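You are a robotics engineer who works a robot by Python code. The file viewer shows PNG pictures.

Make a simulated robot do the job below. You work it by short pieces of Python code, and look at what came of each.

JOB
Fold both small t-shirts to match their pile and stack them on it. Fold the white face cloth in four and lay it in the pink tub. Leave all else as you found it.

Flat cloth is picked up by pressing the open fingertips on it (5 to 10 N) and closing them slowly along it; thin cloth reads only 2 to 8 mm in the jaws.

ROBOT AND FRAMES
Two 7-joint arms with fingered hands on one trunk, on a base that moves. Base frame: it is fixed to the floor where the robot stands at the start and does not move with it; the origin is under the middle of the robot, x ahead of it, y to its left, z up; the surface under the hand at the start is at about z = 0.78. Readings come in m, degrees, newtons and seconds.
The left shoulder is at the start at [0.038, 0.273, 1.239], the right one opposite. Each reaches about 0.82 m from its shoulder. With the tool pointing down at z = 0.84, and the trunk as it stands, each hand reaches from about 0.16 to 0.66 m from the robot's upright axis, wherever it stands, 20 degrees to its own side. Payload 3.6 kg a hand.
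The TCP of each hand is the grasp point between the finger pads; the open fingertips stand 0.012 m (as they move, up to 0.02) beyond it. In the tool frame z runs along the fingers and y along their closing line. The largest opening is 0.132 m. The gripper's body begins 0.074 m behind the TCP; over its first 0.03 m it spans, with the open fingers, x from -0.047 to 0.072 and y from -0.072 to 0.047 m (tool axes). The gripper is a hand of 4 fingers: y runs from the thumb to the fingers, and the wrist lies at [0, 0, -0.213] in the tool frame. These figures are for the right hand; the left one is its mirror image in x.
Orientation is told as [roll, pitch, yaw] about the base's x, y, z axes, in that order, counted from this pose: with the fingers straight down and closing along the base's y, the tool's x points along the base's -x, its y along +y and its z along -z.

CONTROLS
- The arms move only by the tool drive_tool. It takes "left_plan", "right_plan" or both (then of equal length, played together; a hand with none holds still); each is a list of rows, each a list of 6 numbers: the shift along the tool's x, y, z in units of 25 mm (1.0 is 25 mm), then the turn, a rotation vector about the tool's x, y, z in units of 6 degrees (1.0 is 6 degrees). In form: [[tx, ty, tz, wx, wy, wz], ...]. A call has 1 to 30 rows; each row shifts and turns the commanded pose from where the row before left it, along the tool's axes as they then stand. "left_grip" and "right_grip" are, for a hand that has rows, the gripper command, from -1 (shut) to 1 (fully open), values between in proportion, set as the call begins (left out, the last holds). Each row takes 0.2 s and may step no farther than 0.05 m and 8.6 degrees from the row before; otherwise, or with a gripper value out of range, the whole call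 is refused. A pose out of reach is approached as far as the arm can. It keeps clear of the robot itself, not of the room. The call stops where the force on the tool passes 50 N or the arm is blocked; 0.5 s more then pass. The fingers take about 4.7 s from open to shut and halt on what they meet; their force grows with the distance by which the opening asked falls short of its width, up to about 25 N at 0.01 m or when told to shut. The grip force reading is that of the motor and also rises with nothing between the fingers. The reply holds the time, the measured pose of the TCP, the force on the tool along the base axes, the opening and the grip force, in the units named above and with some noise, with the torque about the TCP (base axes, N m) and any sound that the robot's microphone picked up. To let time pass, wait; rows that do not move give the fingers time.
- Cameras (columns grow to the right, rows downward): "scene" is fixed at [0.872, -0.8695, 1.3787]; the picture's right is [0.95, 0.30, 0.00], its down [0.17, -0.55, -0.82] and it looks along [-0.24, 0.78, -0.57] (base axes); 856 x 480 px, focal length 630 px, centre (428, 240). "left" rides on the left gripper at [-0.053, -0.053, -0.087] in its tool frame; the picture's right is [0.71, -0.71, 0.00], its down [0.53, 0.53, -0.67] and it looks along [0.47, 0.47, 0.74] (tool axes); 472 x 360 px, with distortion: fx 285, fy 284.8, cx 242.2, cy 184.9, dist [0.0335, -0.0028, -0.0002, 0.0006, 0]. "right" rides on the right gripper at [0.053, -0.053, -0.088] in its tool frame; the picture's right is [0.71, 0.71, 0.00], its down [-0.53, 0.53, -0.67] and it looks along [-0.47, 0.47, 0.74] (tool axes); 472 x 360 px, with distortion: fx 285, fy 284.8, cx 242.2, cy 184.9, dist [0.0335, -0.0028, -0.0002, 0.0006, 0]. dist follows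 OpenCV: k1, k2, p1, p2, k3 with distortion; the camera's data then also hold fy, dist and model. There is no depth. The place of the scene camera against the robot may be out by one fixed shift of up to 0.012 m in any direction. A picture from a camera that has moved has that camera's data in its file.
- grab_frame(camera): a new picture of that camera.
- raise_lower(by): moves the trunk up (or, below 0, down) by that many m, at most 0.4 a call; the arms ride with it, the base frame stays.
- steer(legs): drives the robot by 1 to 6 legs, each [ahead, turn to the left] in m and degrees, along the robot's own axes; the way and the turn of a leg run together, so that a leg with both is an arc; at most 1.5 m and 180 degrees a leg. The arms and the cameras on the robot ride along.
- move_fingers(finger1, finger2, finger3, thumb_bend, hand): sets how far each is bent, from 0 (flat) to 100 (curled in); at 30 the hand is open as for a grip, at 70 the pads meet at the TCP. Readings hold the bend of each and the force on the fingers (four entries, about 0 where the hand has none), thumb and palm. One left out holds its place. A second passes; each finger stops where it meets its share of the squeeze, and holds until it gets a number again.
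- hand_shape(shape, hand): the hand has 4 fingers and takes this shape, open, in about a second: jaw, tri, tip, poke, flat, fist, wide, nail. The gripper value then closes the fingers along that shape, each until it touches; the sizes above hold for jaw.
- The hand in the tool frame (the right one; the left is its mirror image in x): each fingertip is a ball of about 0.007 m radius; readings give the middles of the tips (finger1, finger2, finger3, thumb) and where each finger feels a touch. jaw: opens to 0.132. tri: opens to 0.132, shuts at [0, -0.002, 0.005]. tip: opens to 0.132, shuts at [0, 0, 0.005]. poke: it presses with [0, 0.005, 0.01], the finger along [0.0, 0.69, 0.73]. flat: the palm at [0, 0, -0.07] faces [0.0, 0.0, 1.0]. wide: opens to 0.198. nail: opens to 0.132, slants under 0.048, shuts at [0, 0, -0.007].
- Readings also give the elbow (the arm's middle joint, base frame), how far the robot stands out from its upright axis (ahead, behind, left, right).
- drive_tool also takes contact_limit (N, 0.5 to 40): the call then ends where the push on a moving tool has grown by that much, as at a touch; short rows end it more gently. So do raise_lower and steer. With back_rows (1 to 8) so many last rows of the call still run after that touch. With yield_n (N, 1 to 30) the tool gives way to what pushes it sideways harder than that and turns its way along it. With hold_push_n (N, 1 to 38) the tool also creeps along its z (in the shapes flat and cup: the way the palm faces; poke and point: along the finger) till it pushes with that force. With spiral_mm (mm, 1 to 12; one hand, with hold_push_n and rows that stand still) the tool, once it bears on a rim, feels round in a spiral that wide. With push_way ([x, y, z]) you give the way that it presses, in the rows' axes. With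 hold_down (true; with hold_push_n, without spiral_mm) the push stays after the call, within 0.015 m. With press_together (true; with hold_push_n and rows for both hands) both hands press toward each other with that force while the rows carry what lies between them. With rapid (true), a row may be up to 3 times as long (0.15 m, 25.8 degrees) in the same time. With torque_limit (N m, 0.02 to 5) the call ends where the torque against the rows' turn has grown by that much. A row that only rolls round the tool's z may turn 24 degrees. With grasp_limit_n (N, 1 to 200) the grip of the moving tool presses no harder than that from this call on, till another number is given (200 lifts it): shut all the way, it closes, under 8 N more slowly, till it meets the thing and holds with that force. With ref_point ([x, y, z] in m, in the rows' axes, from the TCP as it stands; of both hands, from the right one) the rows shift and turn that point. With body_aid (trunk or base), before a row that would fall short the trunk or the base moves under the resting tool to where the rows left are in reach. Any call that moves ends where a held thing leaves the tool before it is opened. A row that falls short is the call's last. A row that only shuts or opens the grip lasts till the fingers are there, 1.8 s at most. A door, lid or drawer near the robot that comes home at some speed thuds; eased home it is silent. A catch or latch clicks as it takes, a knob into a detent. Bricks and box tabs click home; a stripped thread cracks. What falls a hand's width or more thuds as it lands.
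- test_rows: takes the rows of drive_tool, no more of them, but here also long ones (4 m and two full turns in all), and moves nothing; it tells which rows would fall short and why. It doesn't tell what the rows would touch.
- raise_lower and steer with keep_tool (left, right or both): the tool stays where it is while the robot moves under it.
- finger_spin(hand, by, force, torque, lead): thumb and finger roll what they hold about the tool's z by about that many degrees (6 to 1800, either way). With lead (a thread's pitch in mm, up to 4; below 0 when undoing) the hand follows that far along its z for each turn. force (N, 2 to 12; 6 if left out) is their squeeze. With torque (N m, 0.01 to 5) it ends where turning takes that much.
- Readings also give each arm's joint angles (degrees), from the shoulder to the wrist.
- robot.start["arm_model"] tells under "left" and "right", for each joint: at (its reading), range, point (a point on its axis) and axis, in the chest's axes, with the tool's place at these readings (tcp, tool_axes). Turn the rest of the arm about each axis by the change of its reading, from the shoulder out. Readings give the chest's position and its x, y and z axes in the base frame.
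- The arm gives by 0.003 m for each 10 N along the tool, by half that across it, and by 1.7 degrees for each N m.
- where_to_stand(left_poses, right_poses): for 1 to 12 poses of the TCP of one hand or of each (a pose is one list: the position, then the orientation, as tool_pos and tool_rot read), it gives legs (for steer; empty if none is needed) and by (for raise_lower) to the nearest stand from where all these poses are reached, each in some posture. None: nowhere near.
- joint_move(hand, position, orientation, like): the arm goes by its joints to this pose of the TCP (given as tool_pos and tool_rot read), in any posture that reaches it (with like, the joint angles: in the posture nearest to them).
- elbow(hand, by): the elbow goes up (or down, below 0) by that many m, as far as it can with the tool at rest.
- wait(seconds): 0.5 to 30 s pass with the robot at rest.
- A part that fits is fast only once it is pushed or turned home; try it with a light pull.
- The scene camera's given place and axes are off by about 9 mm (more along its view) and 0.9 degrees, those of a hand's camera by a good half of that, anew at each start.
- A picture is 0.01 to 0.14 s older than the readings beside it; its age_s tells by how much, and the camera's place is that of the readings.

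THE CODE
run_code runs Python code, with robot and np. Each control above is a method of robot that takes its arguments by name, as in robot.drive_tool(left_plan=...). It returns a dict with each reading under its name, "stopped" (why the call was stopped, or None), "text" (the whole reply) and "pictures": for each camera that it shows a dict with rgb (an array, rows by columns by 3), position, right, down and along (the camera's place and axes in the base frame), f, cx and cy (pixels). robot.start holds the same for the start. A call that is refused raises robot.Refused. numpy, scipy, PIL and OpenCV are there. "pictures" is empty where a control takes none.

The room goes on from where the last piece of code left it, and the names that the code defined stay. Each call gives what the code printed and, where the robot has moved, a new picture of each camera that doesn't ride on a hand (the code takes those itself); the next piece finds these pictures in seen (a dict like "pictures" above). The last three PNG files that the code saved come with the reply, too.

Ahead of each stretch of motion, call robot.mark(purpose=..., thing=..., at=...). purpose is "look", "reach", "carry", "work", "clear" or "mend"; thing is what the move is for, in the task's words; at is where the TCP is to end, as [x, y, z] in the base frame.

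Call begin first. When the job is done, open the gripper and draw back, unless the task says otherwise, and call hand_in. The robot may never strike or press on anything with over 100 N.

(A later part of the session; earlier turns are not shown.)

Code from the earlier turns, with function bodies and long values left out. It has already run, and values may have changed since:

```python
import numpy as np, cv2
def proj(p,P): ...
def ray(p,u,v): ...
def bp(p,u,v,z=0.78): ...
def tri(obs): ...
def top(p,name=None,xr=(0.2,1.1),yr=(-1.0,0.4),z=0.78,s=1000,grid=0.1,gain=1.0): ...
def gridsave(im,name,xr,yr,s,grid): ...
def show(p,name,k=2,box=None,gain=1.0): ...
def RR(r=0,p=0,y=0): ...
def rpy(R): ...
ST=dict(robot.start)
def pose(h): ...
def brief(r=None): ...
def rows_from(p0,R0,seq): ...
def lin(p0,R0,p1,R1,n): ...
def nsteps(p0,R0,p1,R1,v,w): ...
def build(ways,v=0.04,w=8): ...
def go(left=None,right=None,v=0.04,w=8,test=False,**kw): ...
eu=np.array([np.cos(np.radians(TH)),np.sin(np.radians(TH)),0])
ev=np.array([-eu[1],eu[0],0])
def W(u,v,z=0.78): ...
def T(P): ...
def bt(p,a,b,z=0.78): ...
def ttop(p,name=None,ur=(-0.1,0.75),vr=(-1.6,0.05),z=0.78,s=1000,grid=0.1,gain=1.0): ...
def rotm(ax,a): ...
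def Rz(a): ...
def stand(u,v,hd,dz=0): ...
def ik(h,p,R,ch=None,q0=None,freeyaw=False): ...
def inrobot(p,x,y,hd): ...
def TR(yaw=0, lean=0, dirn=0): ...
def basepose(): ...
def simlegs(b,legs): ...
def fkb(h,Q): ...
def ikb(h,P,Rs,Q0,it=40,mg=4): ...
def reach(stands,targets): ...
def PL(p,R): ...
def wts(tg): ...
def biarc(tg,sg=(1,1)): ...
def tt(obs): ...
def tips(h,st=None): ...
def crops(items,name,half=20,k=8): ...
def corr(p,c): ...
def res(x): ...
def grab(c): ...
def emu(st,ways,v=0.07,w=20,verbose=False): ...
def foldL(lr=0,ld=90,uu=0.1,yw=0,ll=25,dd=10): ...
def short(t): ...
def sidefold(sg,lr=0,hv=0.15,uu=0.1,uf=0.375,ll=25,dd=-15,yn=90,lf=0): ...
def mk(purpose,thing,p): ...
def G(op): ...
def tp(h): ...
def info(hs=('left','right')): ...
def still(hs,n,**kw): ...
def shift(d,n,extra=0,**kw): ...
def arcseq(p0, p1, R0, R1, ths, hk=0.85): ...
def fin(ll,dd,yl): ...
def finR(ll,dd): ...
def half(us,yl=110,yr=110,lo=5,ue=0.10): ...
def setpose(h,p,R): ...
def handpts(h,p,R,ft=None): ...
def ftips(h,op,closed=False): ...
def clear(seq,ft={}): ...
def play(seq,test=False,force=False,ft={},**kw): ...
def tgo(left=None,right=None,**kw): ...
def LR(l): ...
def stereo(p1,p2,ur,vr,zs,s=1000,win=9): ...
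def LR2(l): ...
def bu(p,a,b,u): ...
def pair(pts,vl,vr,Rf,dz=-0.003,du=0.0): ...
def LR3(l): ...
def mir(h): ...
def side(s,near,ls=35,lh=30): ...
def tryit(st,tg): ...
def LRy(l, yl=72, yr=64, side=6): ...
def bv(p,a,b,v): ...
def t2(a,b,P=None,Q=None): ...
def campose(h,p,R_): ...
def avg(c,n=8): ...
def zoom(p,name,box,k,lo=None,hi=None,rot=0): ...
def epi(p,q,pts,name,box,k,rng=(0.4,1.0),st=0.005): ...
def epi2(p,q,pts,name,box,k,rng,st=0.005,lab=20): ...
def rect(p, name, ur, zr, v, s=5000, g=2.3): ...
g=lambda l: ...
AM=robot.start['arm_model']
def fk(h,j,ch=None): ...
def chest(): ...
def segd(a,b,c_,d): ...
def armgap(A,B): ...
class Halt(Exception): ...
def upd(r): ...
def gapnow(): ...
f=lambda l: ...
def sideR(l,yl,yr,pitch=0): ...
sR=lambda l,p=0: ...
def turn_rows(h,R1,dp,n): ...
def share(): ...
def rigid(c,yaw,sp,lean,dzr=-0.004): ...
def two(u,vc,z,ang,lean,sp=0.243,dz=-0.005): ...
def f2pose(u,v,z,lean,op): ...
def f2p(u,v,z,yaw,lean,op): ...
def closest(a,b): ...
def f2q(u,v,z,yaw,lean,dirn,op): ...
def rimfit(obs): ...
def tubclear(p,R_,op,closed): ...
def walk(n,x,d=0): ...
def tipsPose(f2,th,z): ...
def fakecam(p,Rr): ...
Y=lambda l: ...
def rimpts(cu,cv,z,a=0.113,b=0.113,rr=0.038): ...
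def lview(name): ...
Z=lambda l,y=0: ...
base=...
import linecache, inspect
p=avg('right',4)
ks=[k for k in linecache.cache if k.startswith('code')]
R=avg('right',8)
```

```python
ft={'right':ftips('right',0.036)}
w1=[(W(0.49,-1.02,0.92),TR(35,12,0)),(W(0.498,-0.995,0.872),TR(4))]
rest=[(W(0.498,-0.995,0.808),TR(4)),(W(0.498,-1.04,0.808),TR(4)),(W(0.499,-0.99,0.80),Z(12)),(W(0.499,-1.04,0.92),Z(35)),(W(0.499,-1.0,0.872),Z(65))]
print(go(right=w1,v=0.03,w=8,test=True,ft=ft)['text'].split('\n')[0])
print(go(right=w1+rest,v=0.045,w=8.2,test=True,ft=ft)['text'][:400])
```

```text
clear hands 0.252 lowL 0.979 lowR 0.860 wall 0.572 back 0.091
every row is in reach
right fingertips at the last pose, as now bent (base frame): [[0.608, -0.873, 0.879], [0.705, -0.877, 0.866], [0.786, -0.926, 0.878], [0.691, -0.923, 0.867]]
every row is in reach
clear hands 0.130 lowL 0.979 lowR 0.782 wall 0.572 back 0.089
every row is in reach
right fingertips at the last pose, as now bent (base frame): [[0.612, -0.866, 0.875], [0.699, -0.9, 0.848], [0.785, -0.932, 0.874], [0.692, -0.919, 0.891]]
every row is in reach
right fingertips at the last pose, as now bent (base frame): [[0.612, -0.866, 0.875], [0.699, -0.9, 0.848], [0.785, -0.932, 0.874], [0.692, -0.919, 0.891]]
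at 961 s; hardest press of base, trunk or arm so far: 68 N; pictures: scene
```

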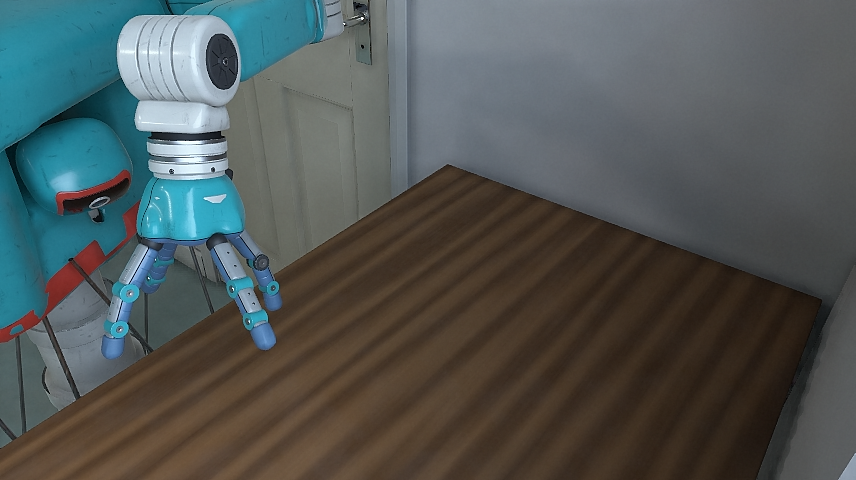

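```python
mk('mend','white face cloth',W(0.498,-0.995,0.808))
r=tgo(right=w1,v=0.025,w=8,ft=ft,right_grip=G(0.036));info(['right'])
R=avg('right',6);show(R,'b.png',2)
ttop(R,'a.png',ur=(0.36,0.64),vr=(-1.17,-0.89),z=0.847,s=3200,grid=0.02)
p_,R_=pose('right');print([T(p_+R_@np.array(t)).round(4) for t in ST['right_fingertips']],T(R['position']))
lview('c.png')
```

```text
clear hands 0.252 lowL 0.979 lowR 0.860 wall 0.572 back 0.091
right [ 0.4985 -0.9961  0.8711] F [-0.1, -0.5, 0.2] gap 0.0358 gf 0.1 ff [0.1, 0.0, 0.0, 0.0, 0.0, 0.1] j [ 59  84 -65  73 -83  80 114]
[array([ 0.4049, -1.0025,  0.8796]), array([ 0.4965, -0.9715,  0.8664]), array([ 0.5902, -0.9899,  0.877 ]), array([ 0.4993, -1.021 ,  0.8663])] [ 0.4513866  -1.03854938  0.94458299]
at 964 s; hardest press of base, trunk or arm so far: 68 N; pictures: scene, b.png, a.png, c.png
```

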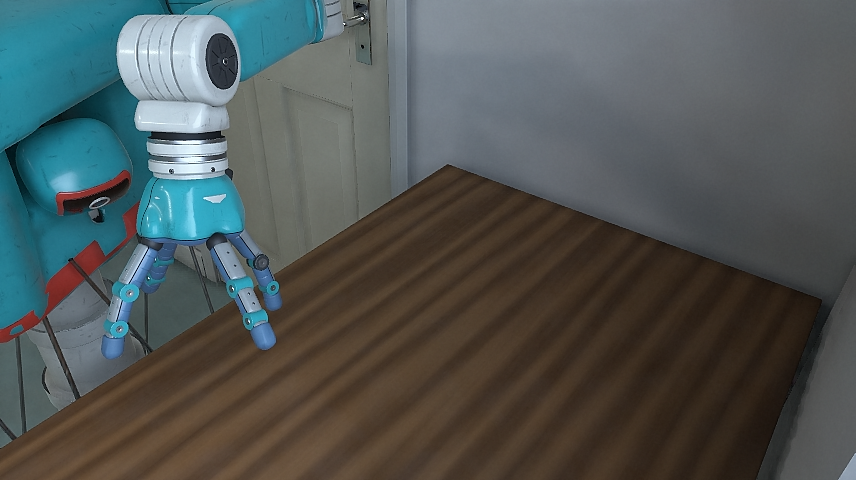

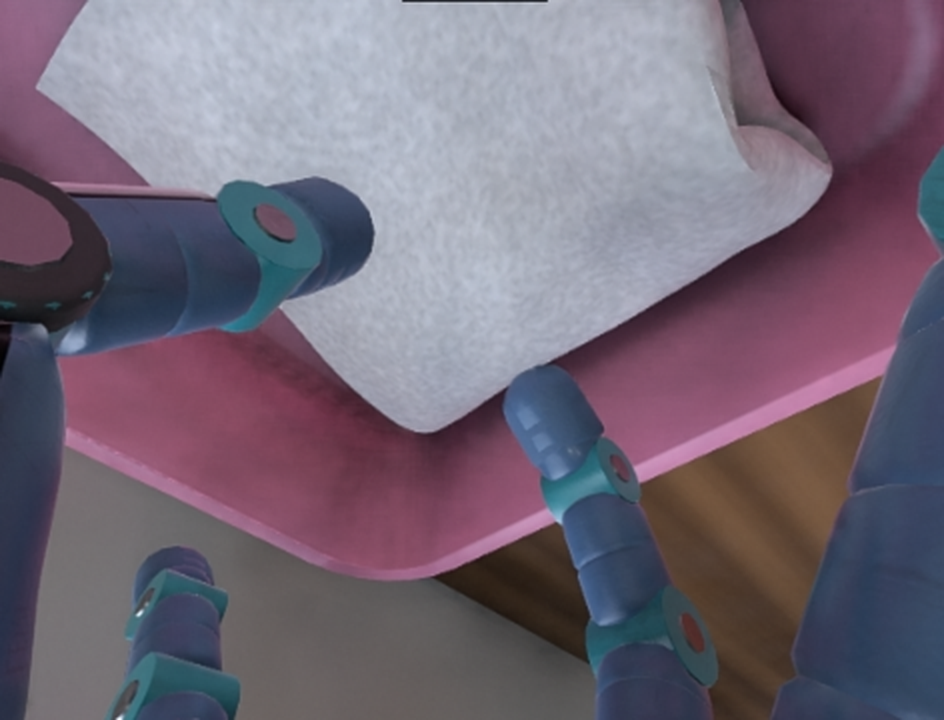

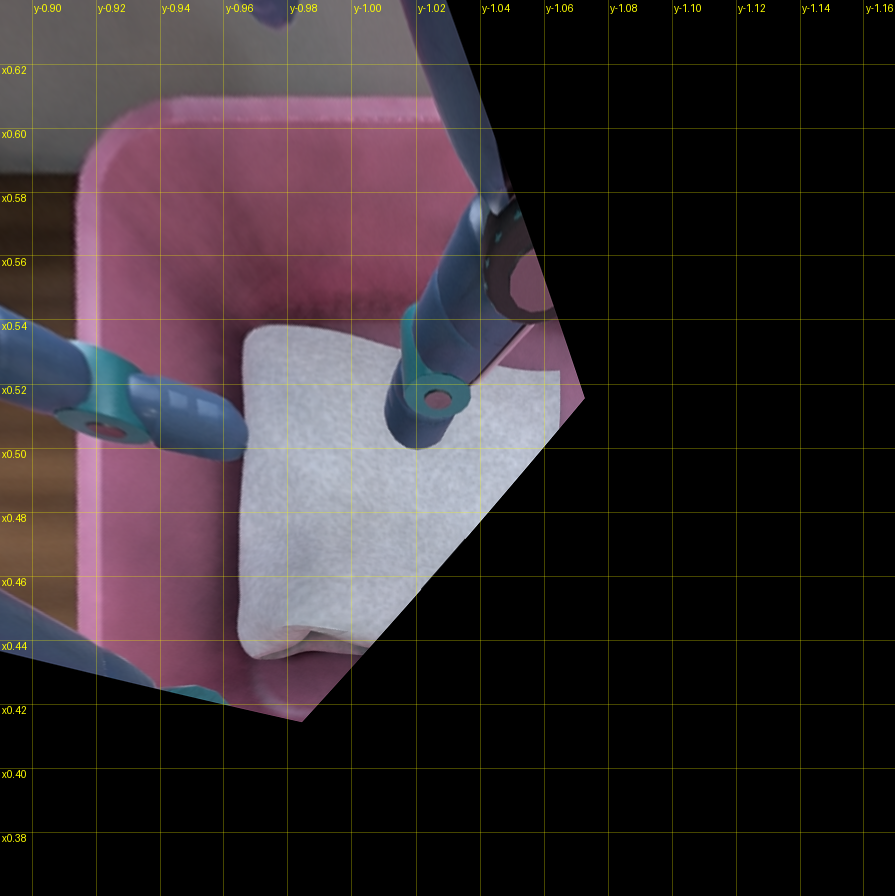

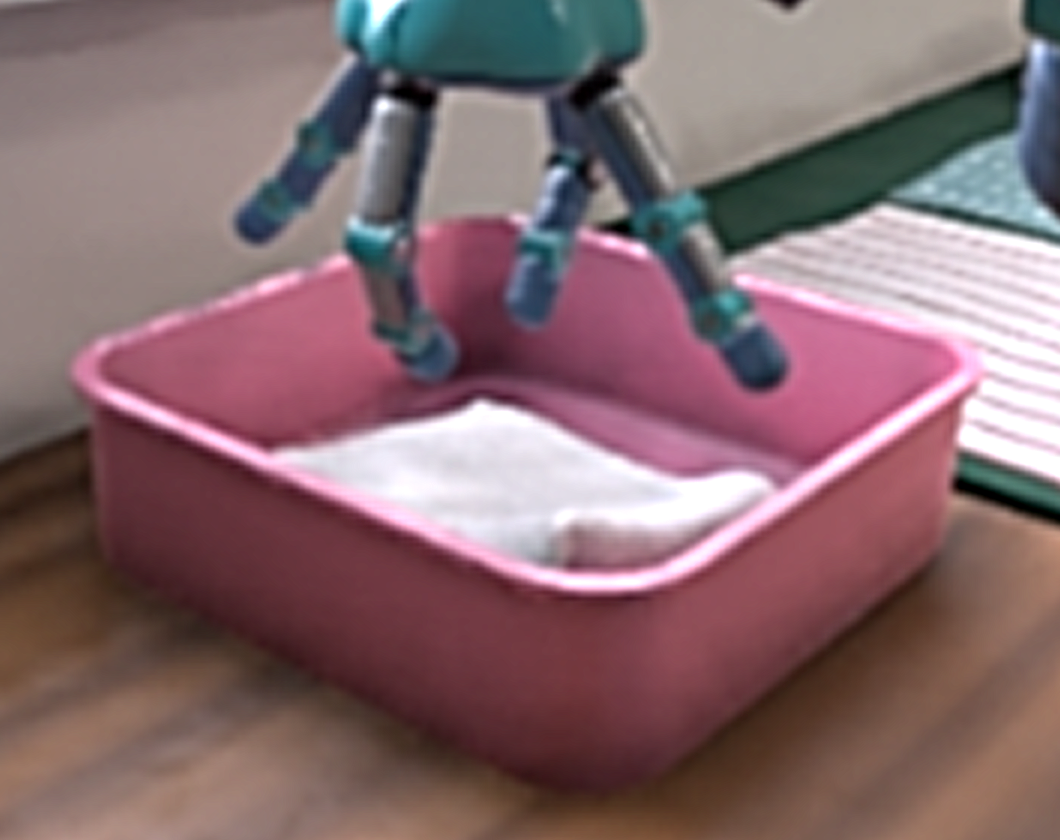

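```python
r=tgo(right=[(W(0.4985,-0.99,0.84),TR(4)),(W(0.4985,-0.988,0.81),TR(4))],v=0.008,ft=ft,contact_limit=4);info(['right'])
r=still(['right'],5,hold_push_n=3);info(['right'])
R=avg('right',2);show(R,'c.png',2)
r=shift({'right':-0.042*ev},6,hold_push_n=3);info(['right'])
R=avg('right',4);show(R,'b.png',2)
ttop(R,'a.png',ur=(0.36,0.64),vr=(-1.17,-0.89),z=0.803,s=3200,grid=0.02);print(T(R['position']))
```

```text
clear hands 0.252 lowL 0.979 lowR 0.798 wall 0.572 back 0.090
right [ 0.4983 -0.9883  0.8103] F [-0.1, -0.5, 1.2] gap 0.0358 gf 0.0 ff [0.0, 0.0, 0.0, 0.0, 0.0, 0.0] j [ 55  80 -67  71 -85  73 114]
right [ 0.4983 -0.9878  0.8089] F [0.0, -0.3, 2.0] gap 0.0355 gf 0.0 ff [0.0, 0.0, 0.0, 0.0, 0.0, 0.0] j [ 55  79 -67  71 -85  73 114]
right [ 0.4984 -1.0298  0.8071] F [-0.2, 0.5, 2.8] gap 0.0349 gf 0.0 ff [0.0, 0.0, 0.0, 0.0, 0.1, 0.0] j [ 52  82 -66  67 -82  72 108]
[ 0.45156467 -1.07227406  0.88050933]
at 970 s; hardest press of base, trunk or arm so far: 68 N; pictures: scene, c.png, b.png, a.png
```

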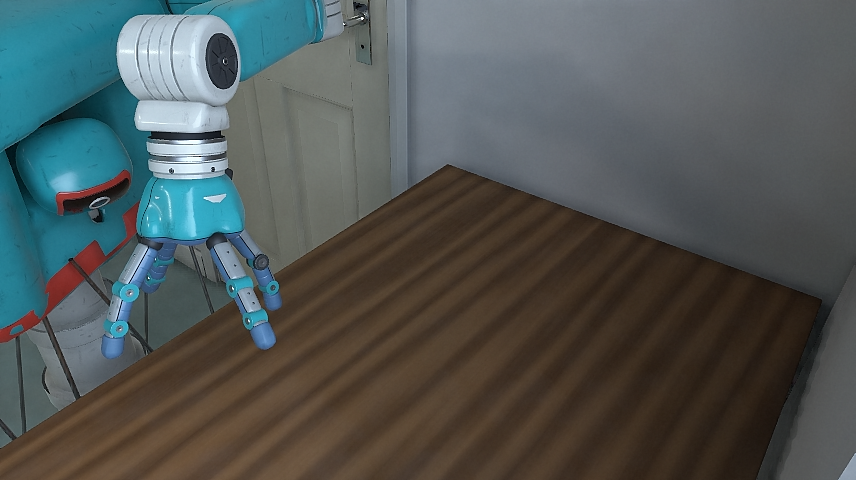

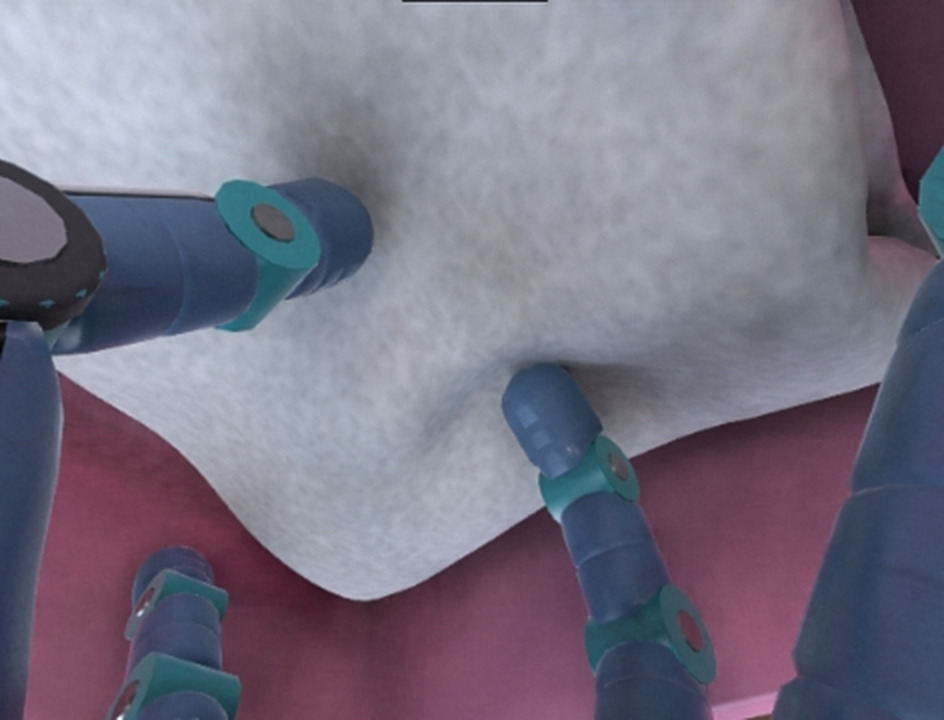

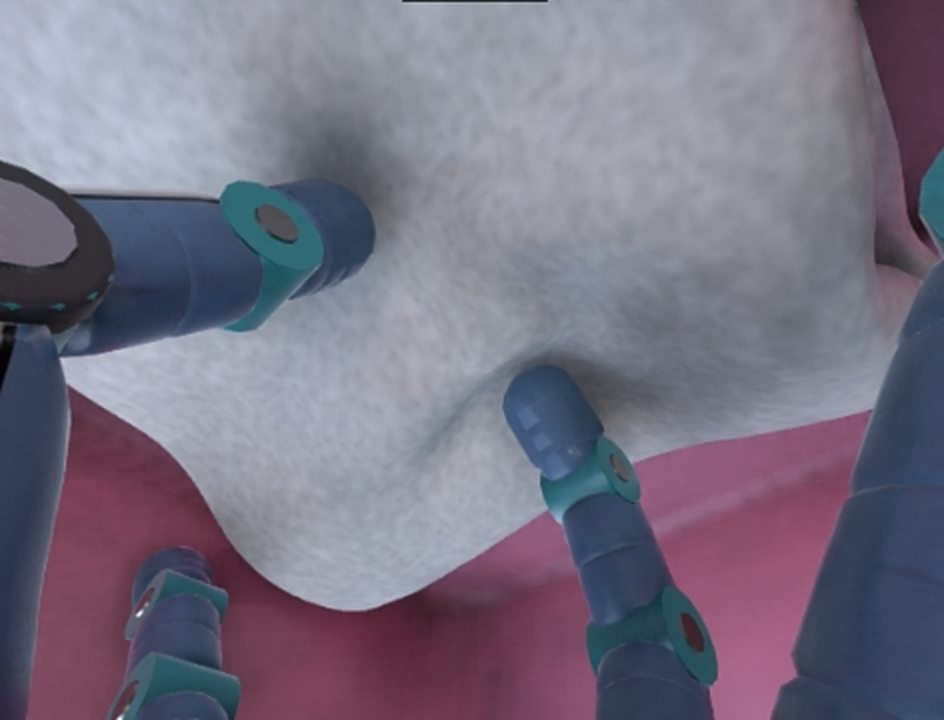

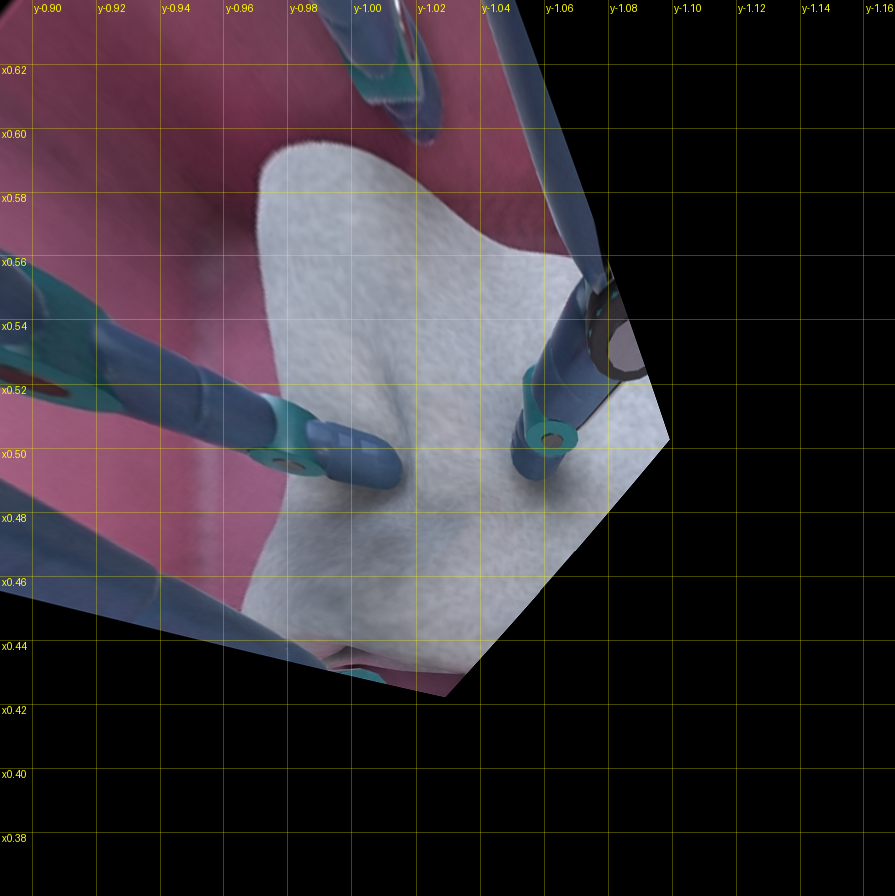

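```python
ft={'right':ftips('right',0.039)}
r=tgo(right=[(W(0.4985,-1.026,0.828),TR(3,3,273)),(W(0.4985,-0.994,0.831),TR(2,12,272))],v=0.012,w=4,ft=ft,right_grip=G(0.039));info(['right'])
R=avg('right',4);show(R,'b.png',2)
ttop(R,'a.png',ur=(0.36,0.64),vr=(-1.17,-0.89),z=0.803,s=3200,grid=0.02)
print(tubclear(W(0.4985,-0.988,0.80),TR(2,12,272),0.039,False),T(R['position']),gapnow())
p_,R_=pose('right');print([T(p_+R_@np.array(t)).round(4) for t in ST['right_fingertips']])
lview('c.png')
```

```text
clear hands 0.218 lowL 0.979 lowR 0.798 wall 0.572 back 0.090
right [ 0.4987 -0.9938  0.8308] F [-0.1, -0.9, 0.2] gap 0.0378 gf 0.0 ff [0.0, 0.0, 0.0, 0.0, 0.0, 0.1] j [ 60  78 -70  74 -95  81 124]
(np.float64(0.0031), 26) [ 0.45013573 -1.01945829  0.91065251] 0.326
[array([ 0.4049, -0.9955,  0.8393]), array([ 0.4978, -0.9693,  0.82  ]), array([ 0.5905, -0.9893,  0.8364]), array([ 0.5002, -1.0203,  0.83  ])]
at 972 s; hardest press of base, trunk or arm so far: 68 N; pictures: scene, b.png, a.png, c.png
```

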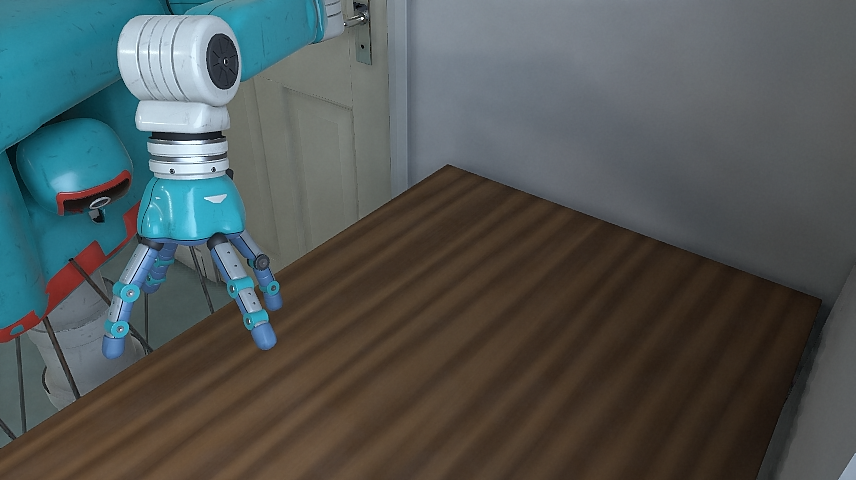

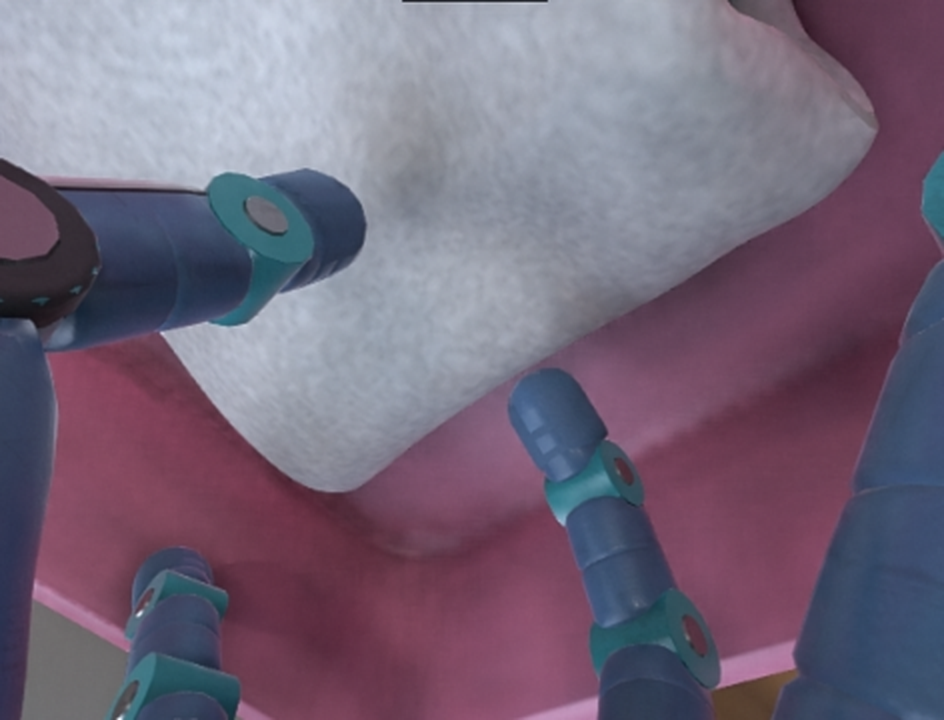

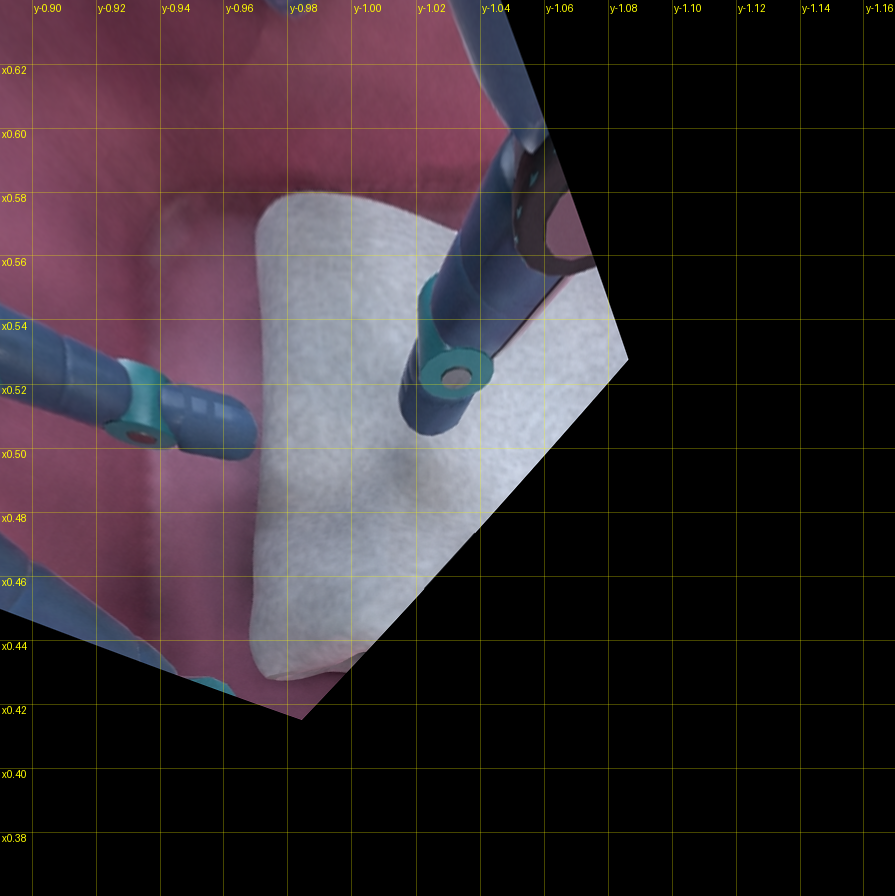

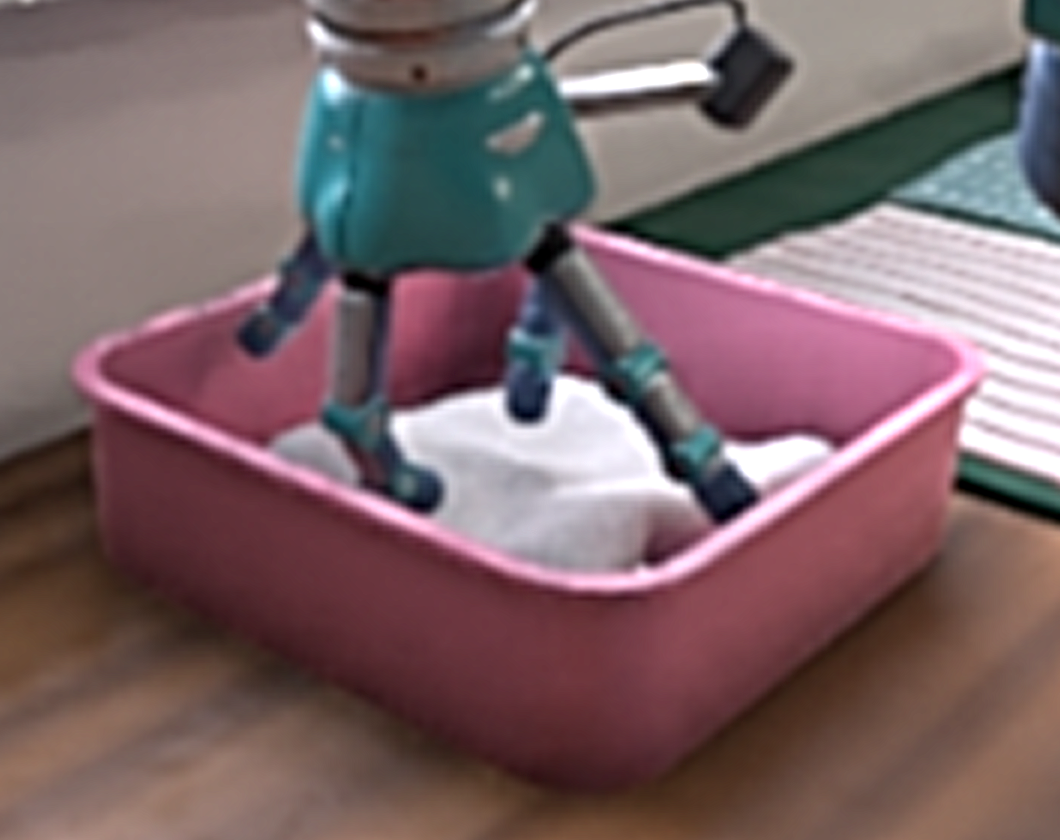

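```python
r=tgo(right=[(W(0.4985,-0.9875,0.822),TR(1,12,271)),(W(0.4985,-0.9875,0.806),TR(1,12,271))],v=0.006,w=4,ft=ft,contact_limit=4);info(['right'])
r=still(['right'],6,hold_push_n=5);info(['right'])
print('tq',(np.array(ST['right_wrist_torque'])@eu).round(3),(np.array(ST['right_wrist_torque'])@ev).round(3))
p_,R_=pose('right');print([T(p_+R_@np.array(t)).round(4) for t in ST['right_fingertips']])
R=avg('right',3);show(R,'b.png',2)
```

```text
clear hands 0.213 lowL 0.978 lowR 0.788 wall 0.572 back 0.090
right [ 0.4981 -0.9877  0.806 ] F [0.1, -0.8, 0.7] gap 0.0378 gf 0.1 ff [0.0, 0.0, 0.1, 0.0, 0.0, 0.0] j [ 58  76 -70  73 -96  79 126]
right [ 0.4984 -0.9884  0.7998] F [0.4, -0.7, 2.7] gap 0.0397 gf 0.0 ff [0.0, 0.1, 0.0, 0.1, 0.0, 0.1] j [ 58  76 -71  72 -97  78 126]
tq 0.124 0.068
[array([ 0.4038, -0.9888,  0.807 ]), array([ 0.4979, -0.9639,  0.7888]), array([ 0.5902, -0.9853,  0.8059]), array([ 0.4991, -1.0149,  0.8003])]
at 975 s; hardest press of base, trunk or arm so far: 68 N; pictures: scene, b.png
```

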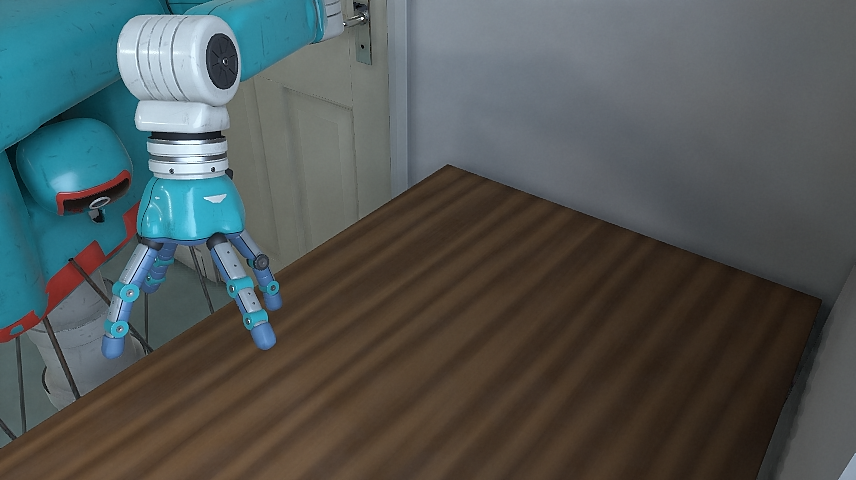

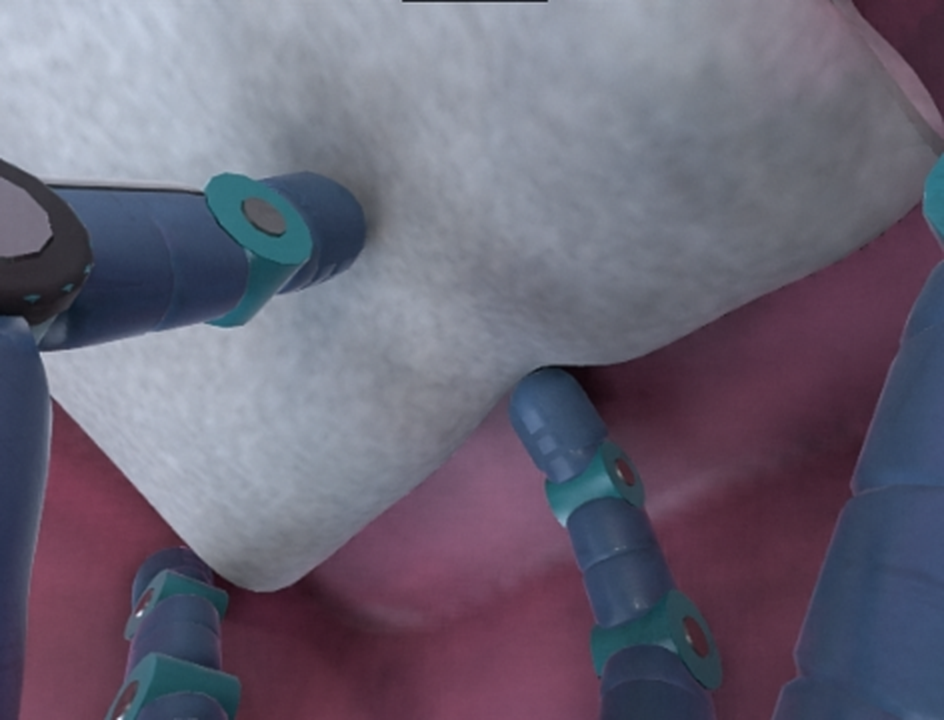

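```python
r=upd(robot.drive_tool(right_plan=turn_rows('right',TR(1,17,271),-0.011*ev,5)+[[0]*6]*4,hold_push_n=6,right_grip=-1));info(['right'])
R=avg('right',3);show(R,'b.png',2);lview('c.png')
p_,R_=pose('right');print([T(p_+R_@np.array(t)).round(4) for t in ST['right_fingertips']])
```

```text
right [ 0.498  -1.0007  0.7977] F [0.5, -1.4, 5.8] gap 0.017 gf 25.6 ff [0.1, 0.1, 0.0, 0.1, 0.0, 0.1] j [  58   75  -72   72 -100   80  127]
[array([ 0.4159, -1.003 ,  0.7977]), array([ 0.4981, -0.994 ,  0.7936]), array([ 0.5819, -0.9985,  0.798 ]), array([ 0.4981, -1.015 ,  0.7975])]
at 978 s; hardest press of base, trunk or arm so far: 68 N; pictures: scene, b.png, c.png
```

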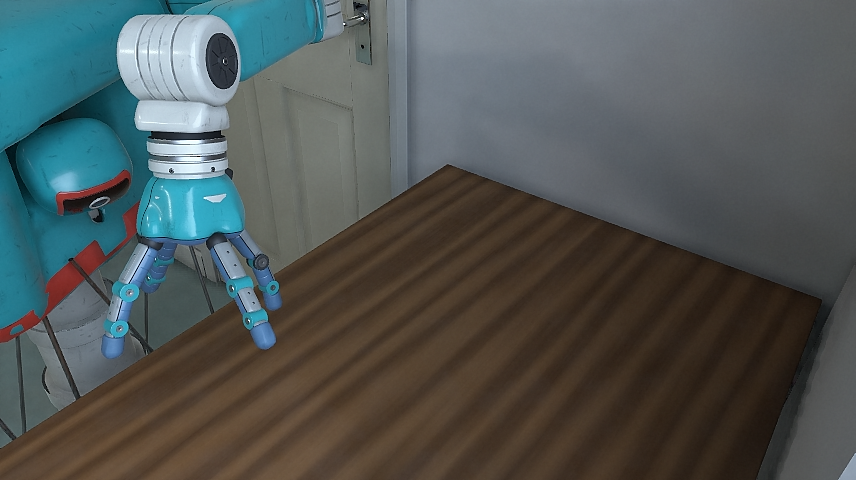

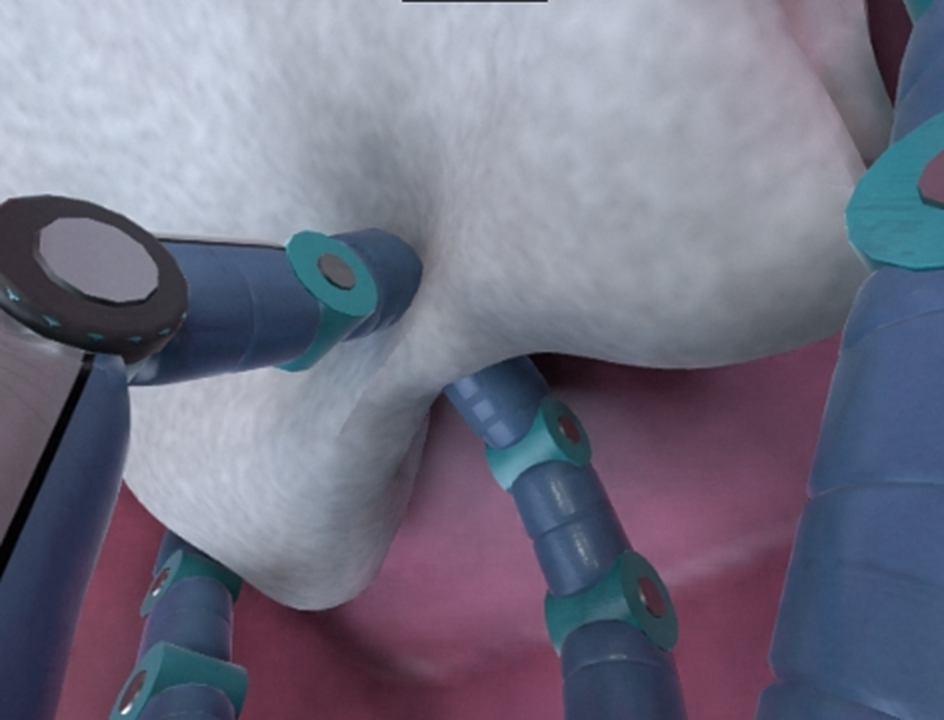

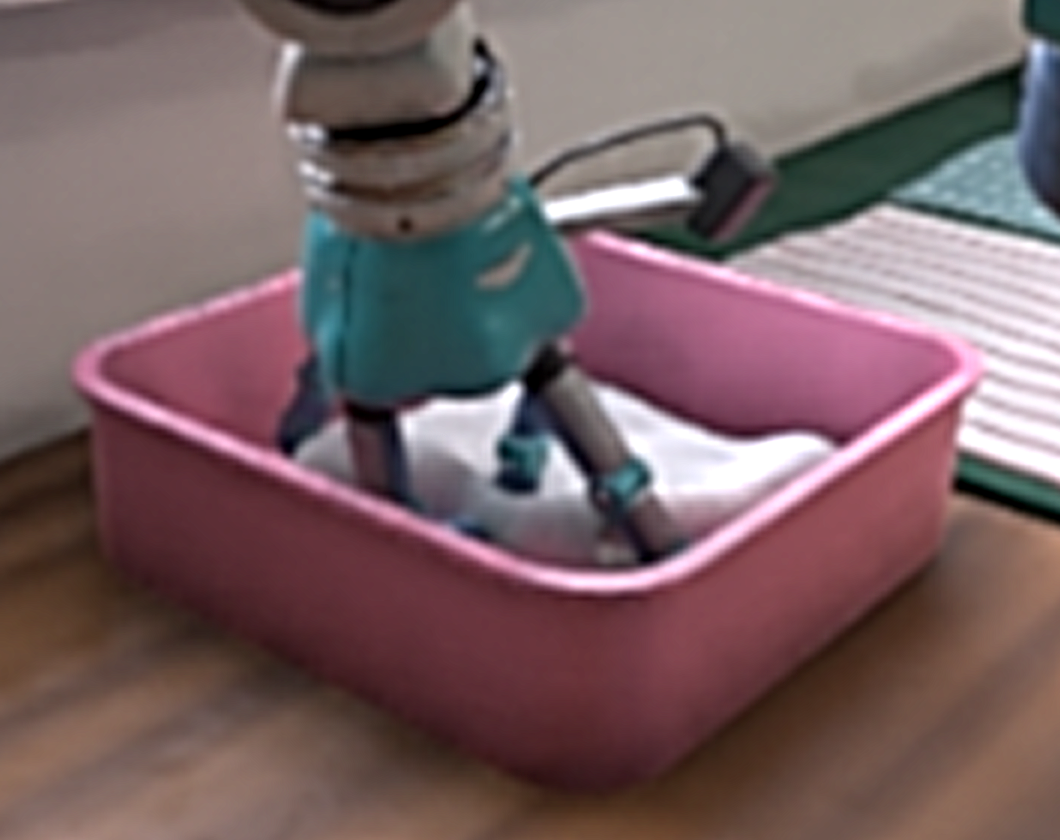

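```python
wr=[(W(0.498,-1.012,0.835),Z(24)),(W(0.498,-1.028,0.872),Z(42)),(W(0.498,-1.04,0.895),Z(62))]
print([tubclear(*w_,0.015,True) for w_ in wr])
mk('mend','white face cloth',W(0.498,-1.0,0.872))
r=tgo(right=wr,v=0.009,w=4);info(['right']);print(gapnow(),T(ST['right_elbow']))
R=avg('right',3);show(R,'b.png',2);L=lview('c.png');show(L,'a.png',2,gain=1.2)
```

```text
[(np.float64(0.0225), 26), (np.float64(0.0297), 26), (np.float64(0.0475), 26)]
clear hands 0.147 lowL 0.979 lowR 0.789 wall 0.572 back 0.101
right [ 0.4987 -1.0398  0.8928] F [0.5, -1.6, 0.3] gap 0.016 gf 24.7 ff [0.1, 0.1, 0.0, 0.1, 0.1, 0.0] j [  71   66  -88   70 -125  111  134]
0.299 [ 0.28434868 -1.01131144  1.1071    ]
at 982 s; hardest press of base, trunk or arm so far: 68 N; pictures: scene, b.png, c.png, a.png
```

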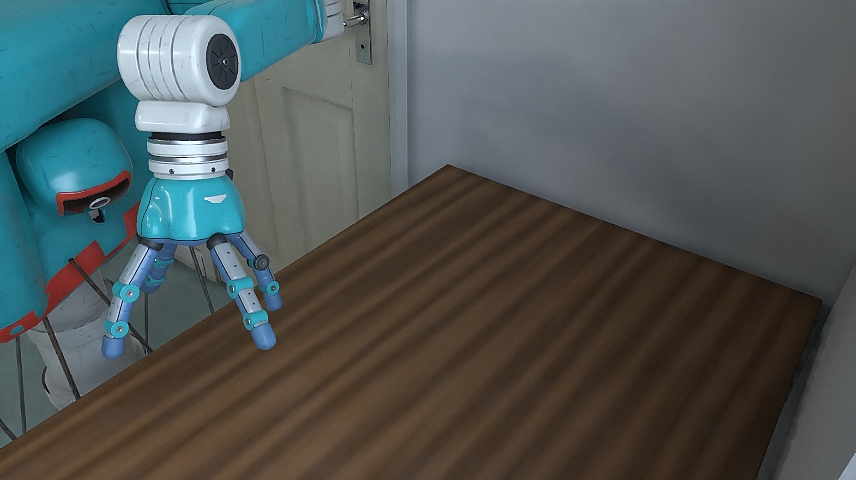

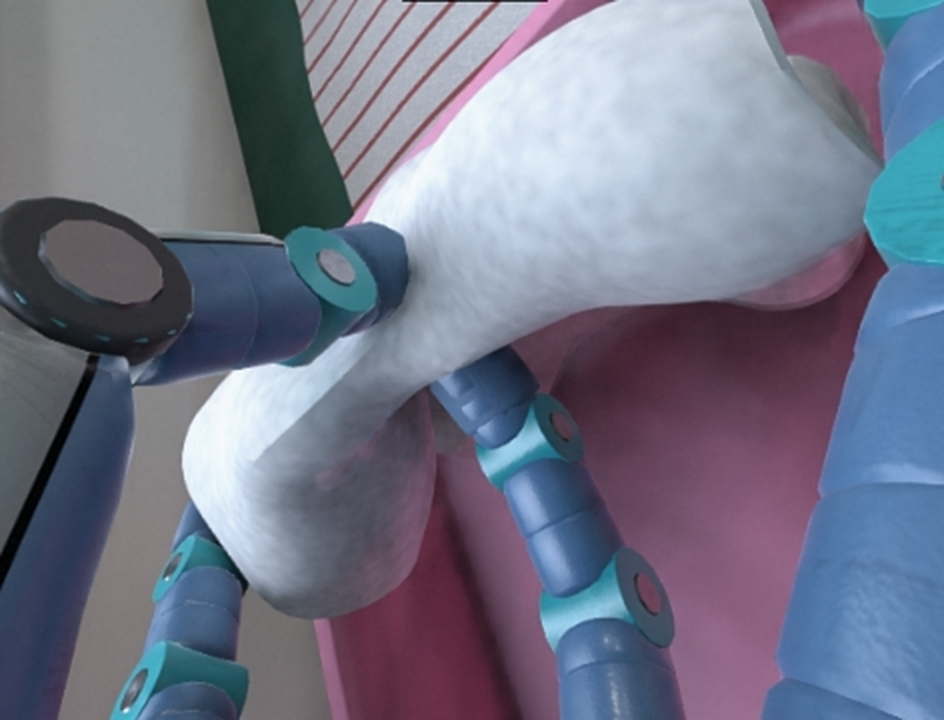

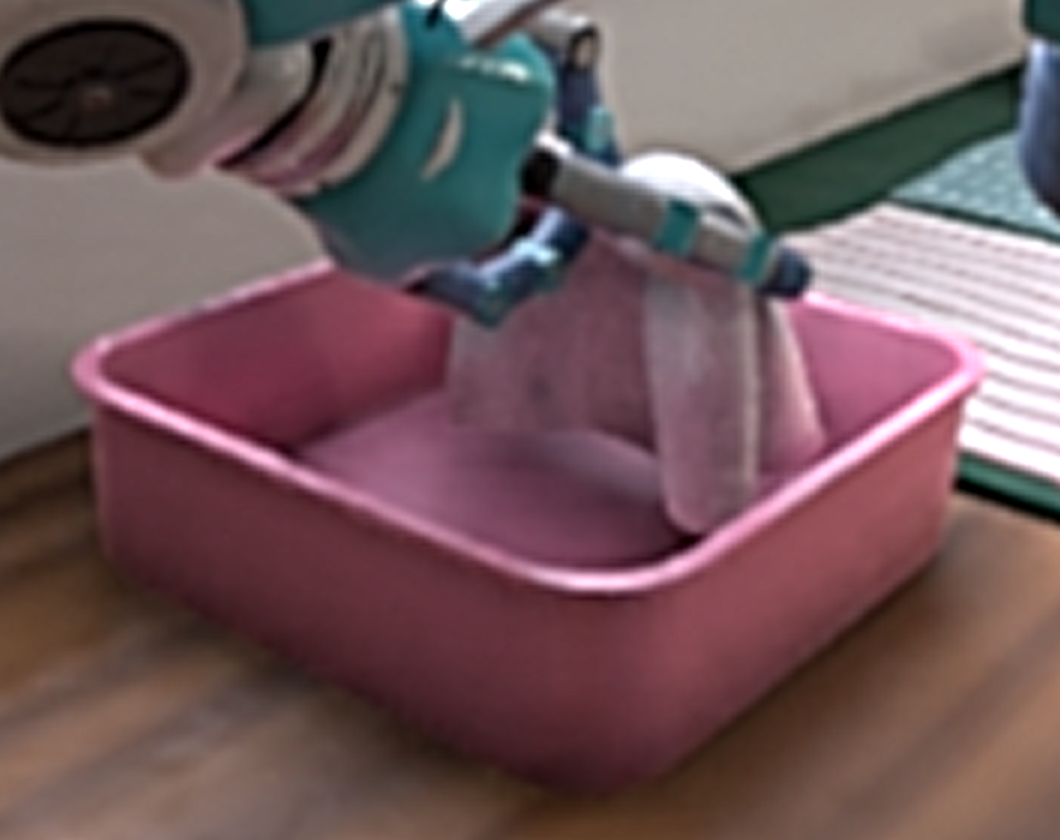

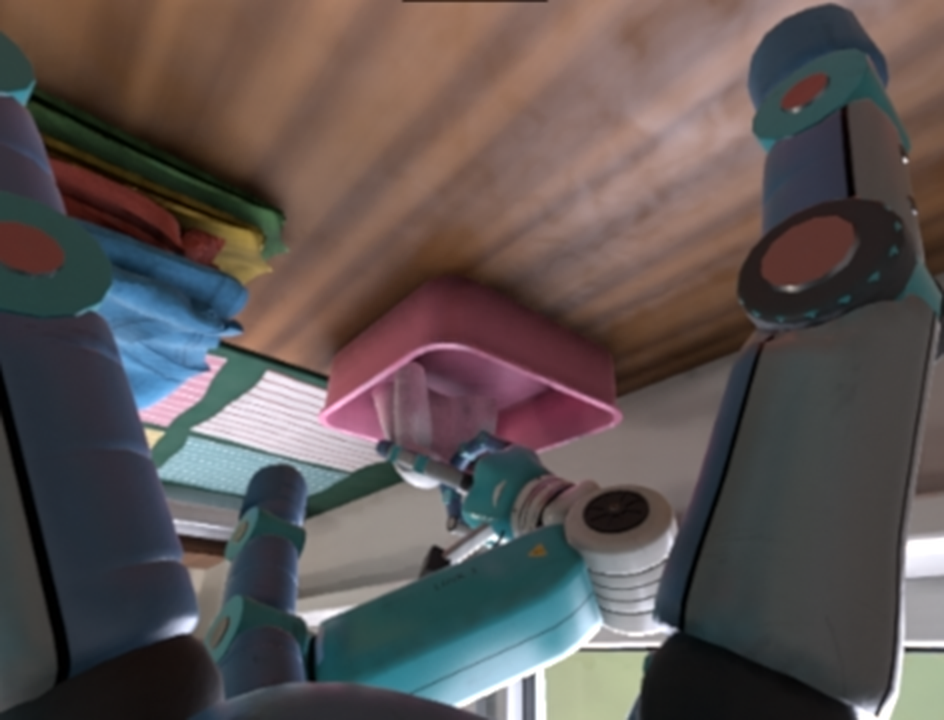

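```python
def lp(x,y): return (1939-x+0.5)/6-0.5,(1619-y+0.5)/6-0.5
for nm,(x,y),us in [('low near',(700,535),(0.42,0.435,0.45)),('low far',(455,425),(0.55,0.565,0.58)),('low mid',(580,428),(0.49,0.51,0.53)),('top near',(822,450),(0.42,0.435,0.45)),('top of arch',(670,155),(0.46,0.48))]:
    print(nm,[bu(L,*lp(x,y),u) for u in us],bt(L,*lp(x,y),0.787))
q=proj(L,pose('right')[0]);print(1939-((q[0]+.5)*6-.5),1619-((q[1]+.5)*6-.5))
print(AM['right']['range'])
for l,z,v in [(62,0.868,-1.0),(62,0.868,-0.98),(62,0.868,-0.96),(55,0.858,-0.99),(50,0.852,-0.99),(66,0.875,-0.98),(70,0.882,-0.98)]:
    e=(W(0.498,v,z),Z(l));print(l,z,v,tubclear(*e,0.015,True),tubclear(*e,0.034,False),go(right=[e],v=0.02,w=4,test=True)['text'].split('\n')[0][:120])
```

```text
low near [array([ 0.42 , -0.998,  0.825]), array([ 0.435, -1.023,  0.809]), array([ 0.45 , -1.048,  0.794])] [ 0.4565 -1.0584  0.787 ]
low far [array([ 0.55 , -1.038,  0.804]), array([ 0.565, -1.055,  0.793]), array([ 0.58 , -1.073,  0.782])] [ 0.5731 -1.0647  0.787 ]
low mid [array([ 0.49 , -1.031,  0.825]), array([ 0.51 , -1.059,  0.809]), array([ 0.53 , -1.086,  0.793])] [ 0.5376 -1.0965  0.787 ]
top near [array([ 0.42 , -1.066,  0.829]), array([ 0.435, -1.095,  0.814]), array([ 0.45 , -1.125,  0.798])] [ 0.461  -1.1458  0.787 ]
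top of arch [array([ 0.46 , -1.025,  0.925]), array([ 0.48 , -1.055,  0.914])] [ 0.7241 -1.4203  0.787 ]
588.1889997395435 218.0431951328369
[[-66.0, 170.0], [-23.0, 147.0], [-147.0, 147.0], [2.0, 144.0], [-164.0, 164.0], [-115.0, 115.0], [-172.0, 172.0]]
clear hands 0.129 lowL 0.978 lowR 0.835 wall 0.572 back 0.106
every row is in reach
right fingertips at the last pose, as now bent (base frame): [[0.623, -0.881, 0.866], [0.696, -0.902, 0.865], [0.768, -0.934, 0.867], [0.691, -0.915, 0.879]]
62 0.868 -1.0 (np.float64(0.0066), 10) (np.float64(0.0058), 10) every row is in reach
clear hands 0.119 lowL 0.978 lowR 0.835 wall 0.572 back 0.106
every row is in reach
right fingertips at the last pose, as now bent (base frame): [[0.63, -0.862, 0.866], [0.703, -0.884, 0.865], [0.775, -0.915, 0.867], [0.699, -0.896, 0.879]]
62 0.868 -0.98 (np.float64(-0.0036), 12) (np.float64(-0.0051), 12) every row is in reach
clear hands 0.111 lowL 0.978 lowR 0.835 wall 0.572 back 0.106
every row is in reach
right fingertips at the last pose, as now bent (base frame): [[0.637, -0.843, 0.866], [0.71, -0.865, 0.865], [0.782, -0.896, 0.867], [0.705, -0.877, 0.879]]
62 0.868 -0.96 (np.float64(-0.011), 13) (np.float64(-0.011), 13) every row is in reach
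clear hands 0.127 lowL 0.978 lowR 0.830 wall 0.572 back 0.106
every row is in reach
right fingertips at the last pose, as now bent (base frame): [[0.627, -0.871, 0.856], [0.7, -0.893, 0.855], [0.771, -0.924, 0.857], [0.695, -0.907, 0.868]]
55 0.858 -0.99 (np.float64(-0.0015), 11) (np.float64(-0.0031), 11) every row is in reach
clear hands 0.132 lowL 0.978 lowR 0.828 wall 0.572 back 0.106
every row is in reach
right fingertips at the last pose, as now bent (base frame): [[0.627, -0.871, 0.85], [0.7, -0.892, 0.849], [0.771, -0.924, 0.85], [0.694, -0.908, 0.861]]
50 0.852 -0.99 (np.float64(-0.0018), 11) (np.float64(-0.0033), 11) every row is in reach
clear hands 0.119 lowL 0.978 lowR 0.839 wall 0.572 back 0.106
every row is in reach
right fingertips at the last pose, as now bent (base frame): [[0.63, -0.862, 0.874], [0.703, -0.884, 0.872], [0.775, -0.915, 0.874], [0.699, -0.895, 0.887]]
66 0.875 -0.98 (np.float64(-0.0009), 12) (np.float64(-0.0028), 12) every row is in reach
clear hands 0.119 lowL 0.978 lowR 0.843 wall 0.572 back 0.106
every row is in reach
right fingertips at the last pose, as now bent (base frame): [[0.63, -0.862, 0.881], [0.703, -0.884, 0.878], [0.775, -0.915, 0.881], [0.699, -0.895, 0.895]]
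70 0.882 -0.98 (np.float64(0.0025), 12) (np.float64(0.0005), 12) every row is in reach
at 982 s; hardest press of base, trunk or arm so far: 68 N; pictures: scene
```

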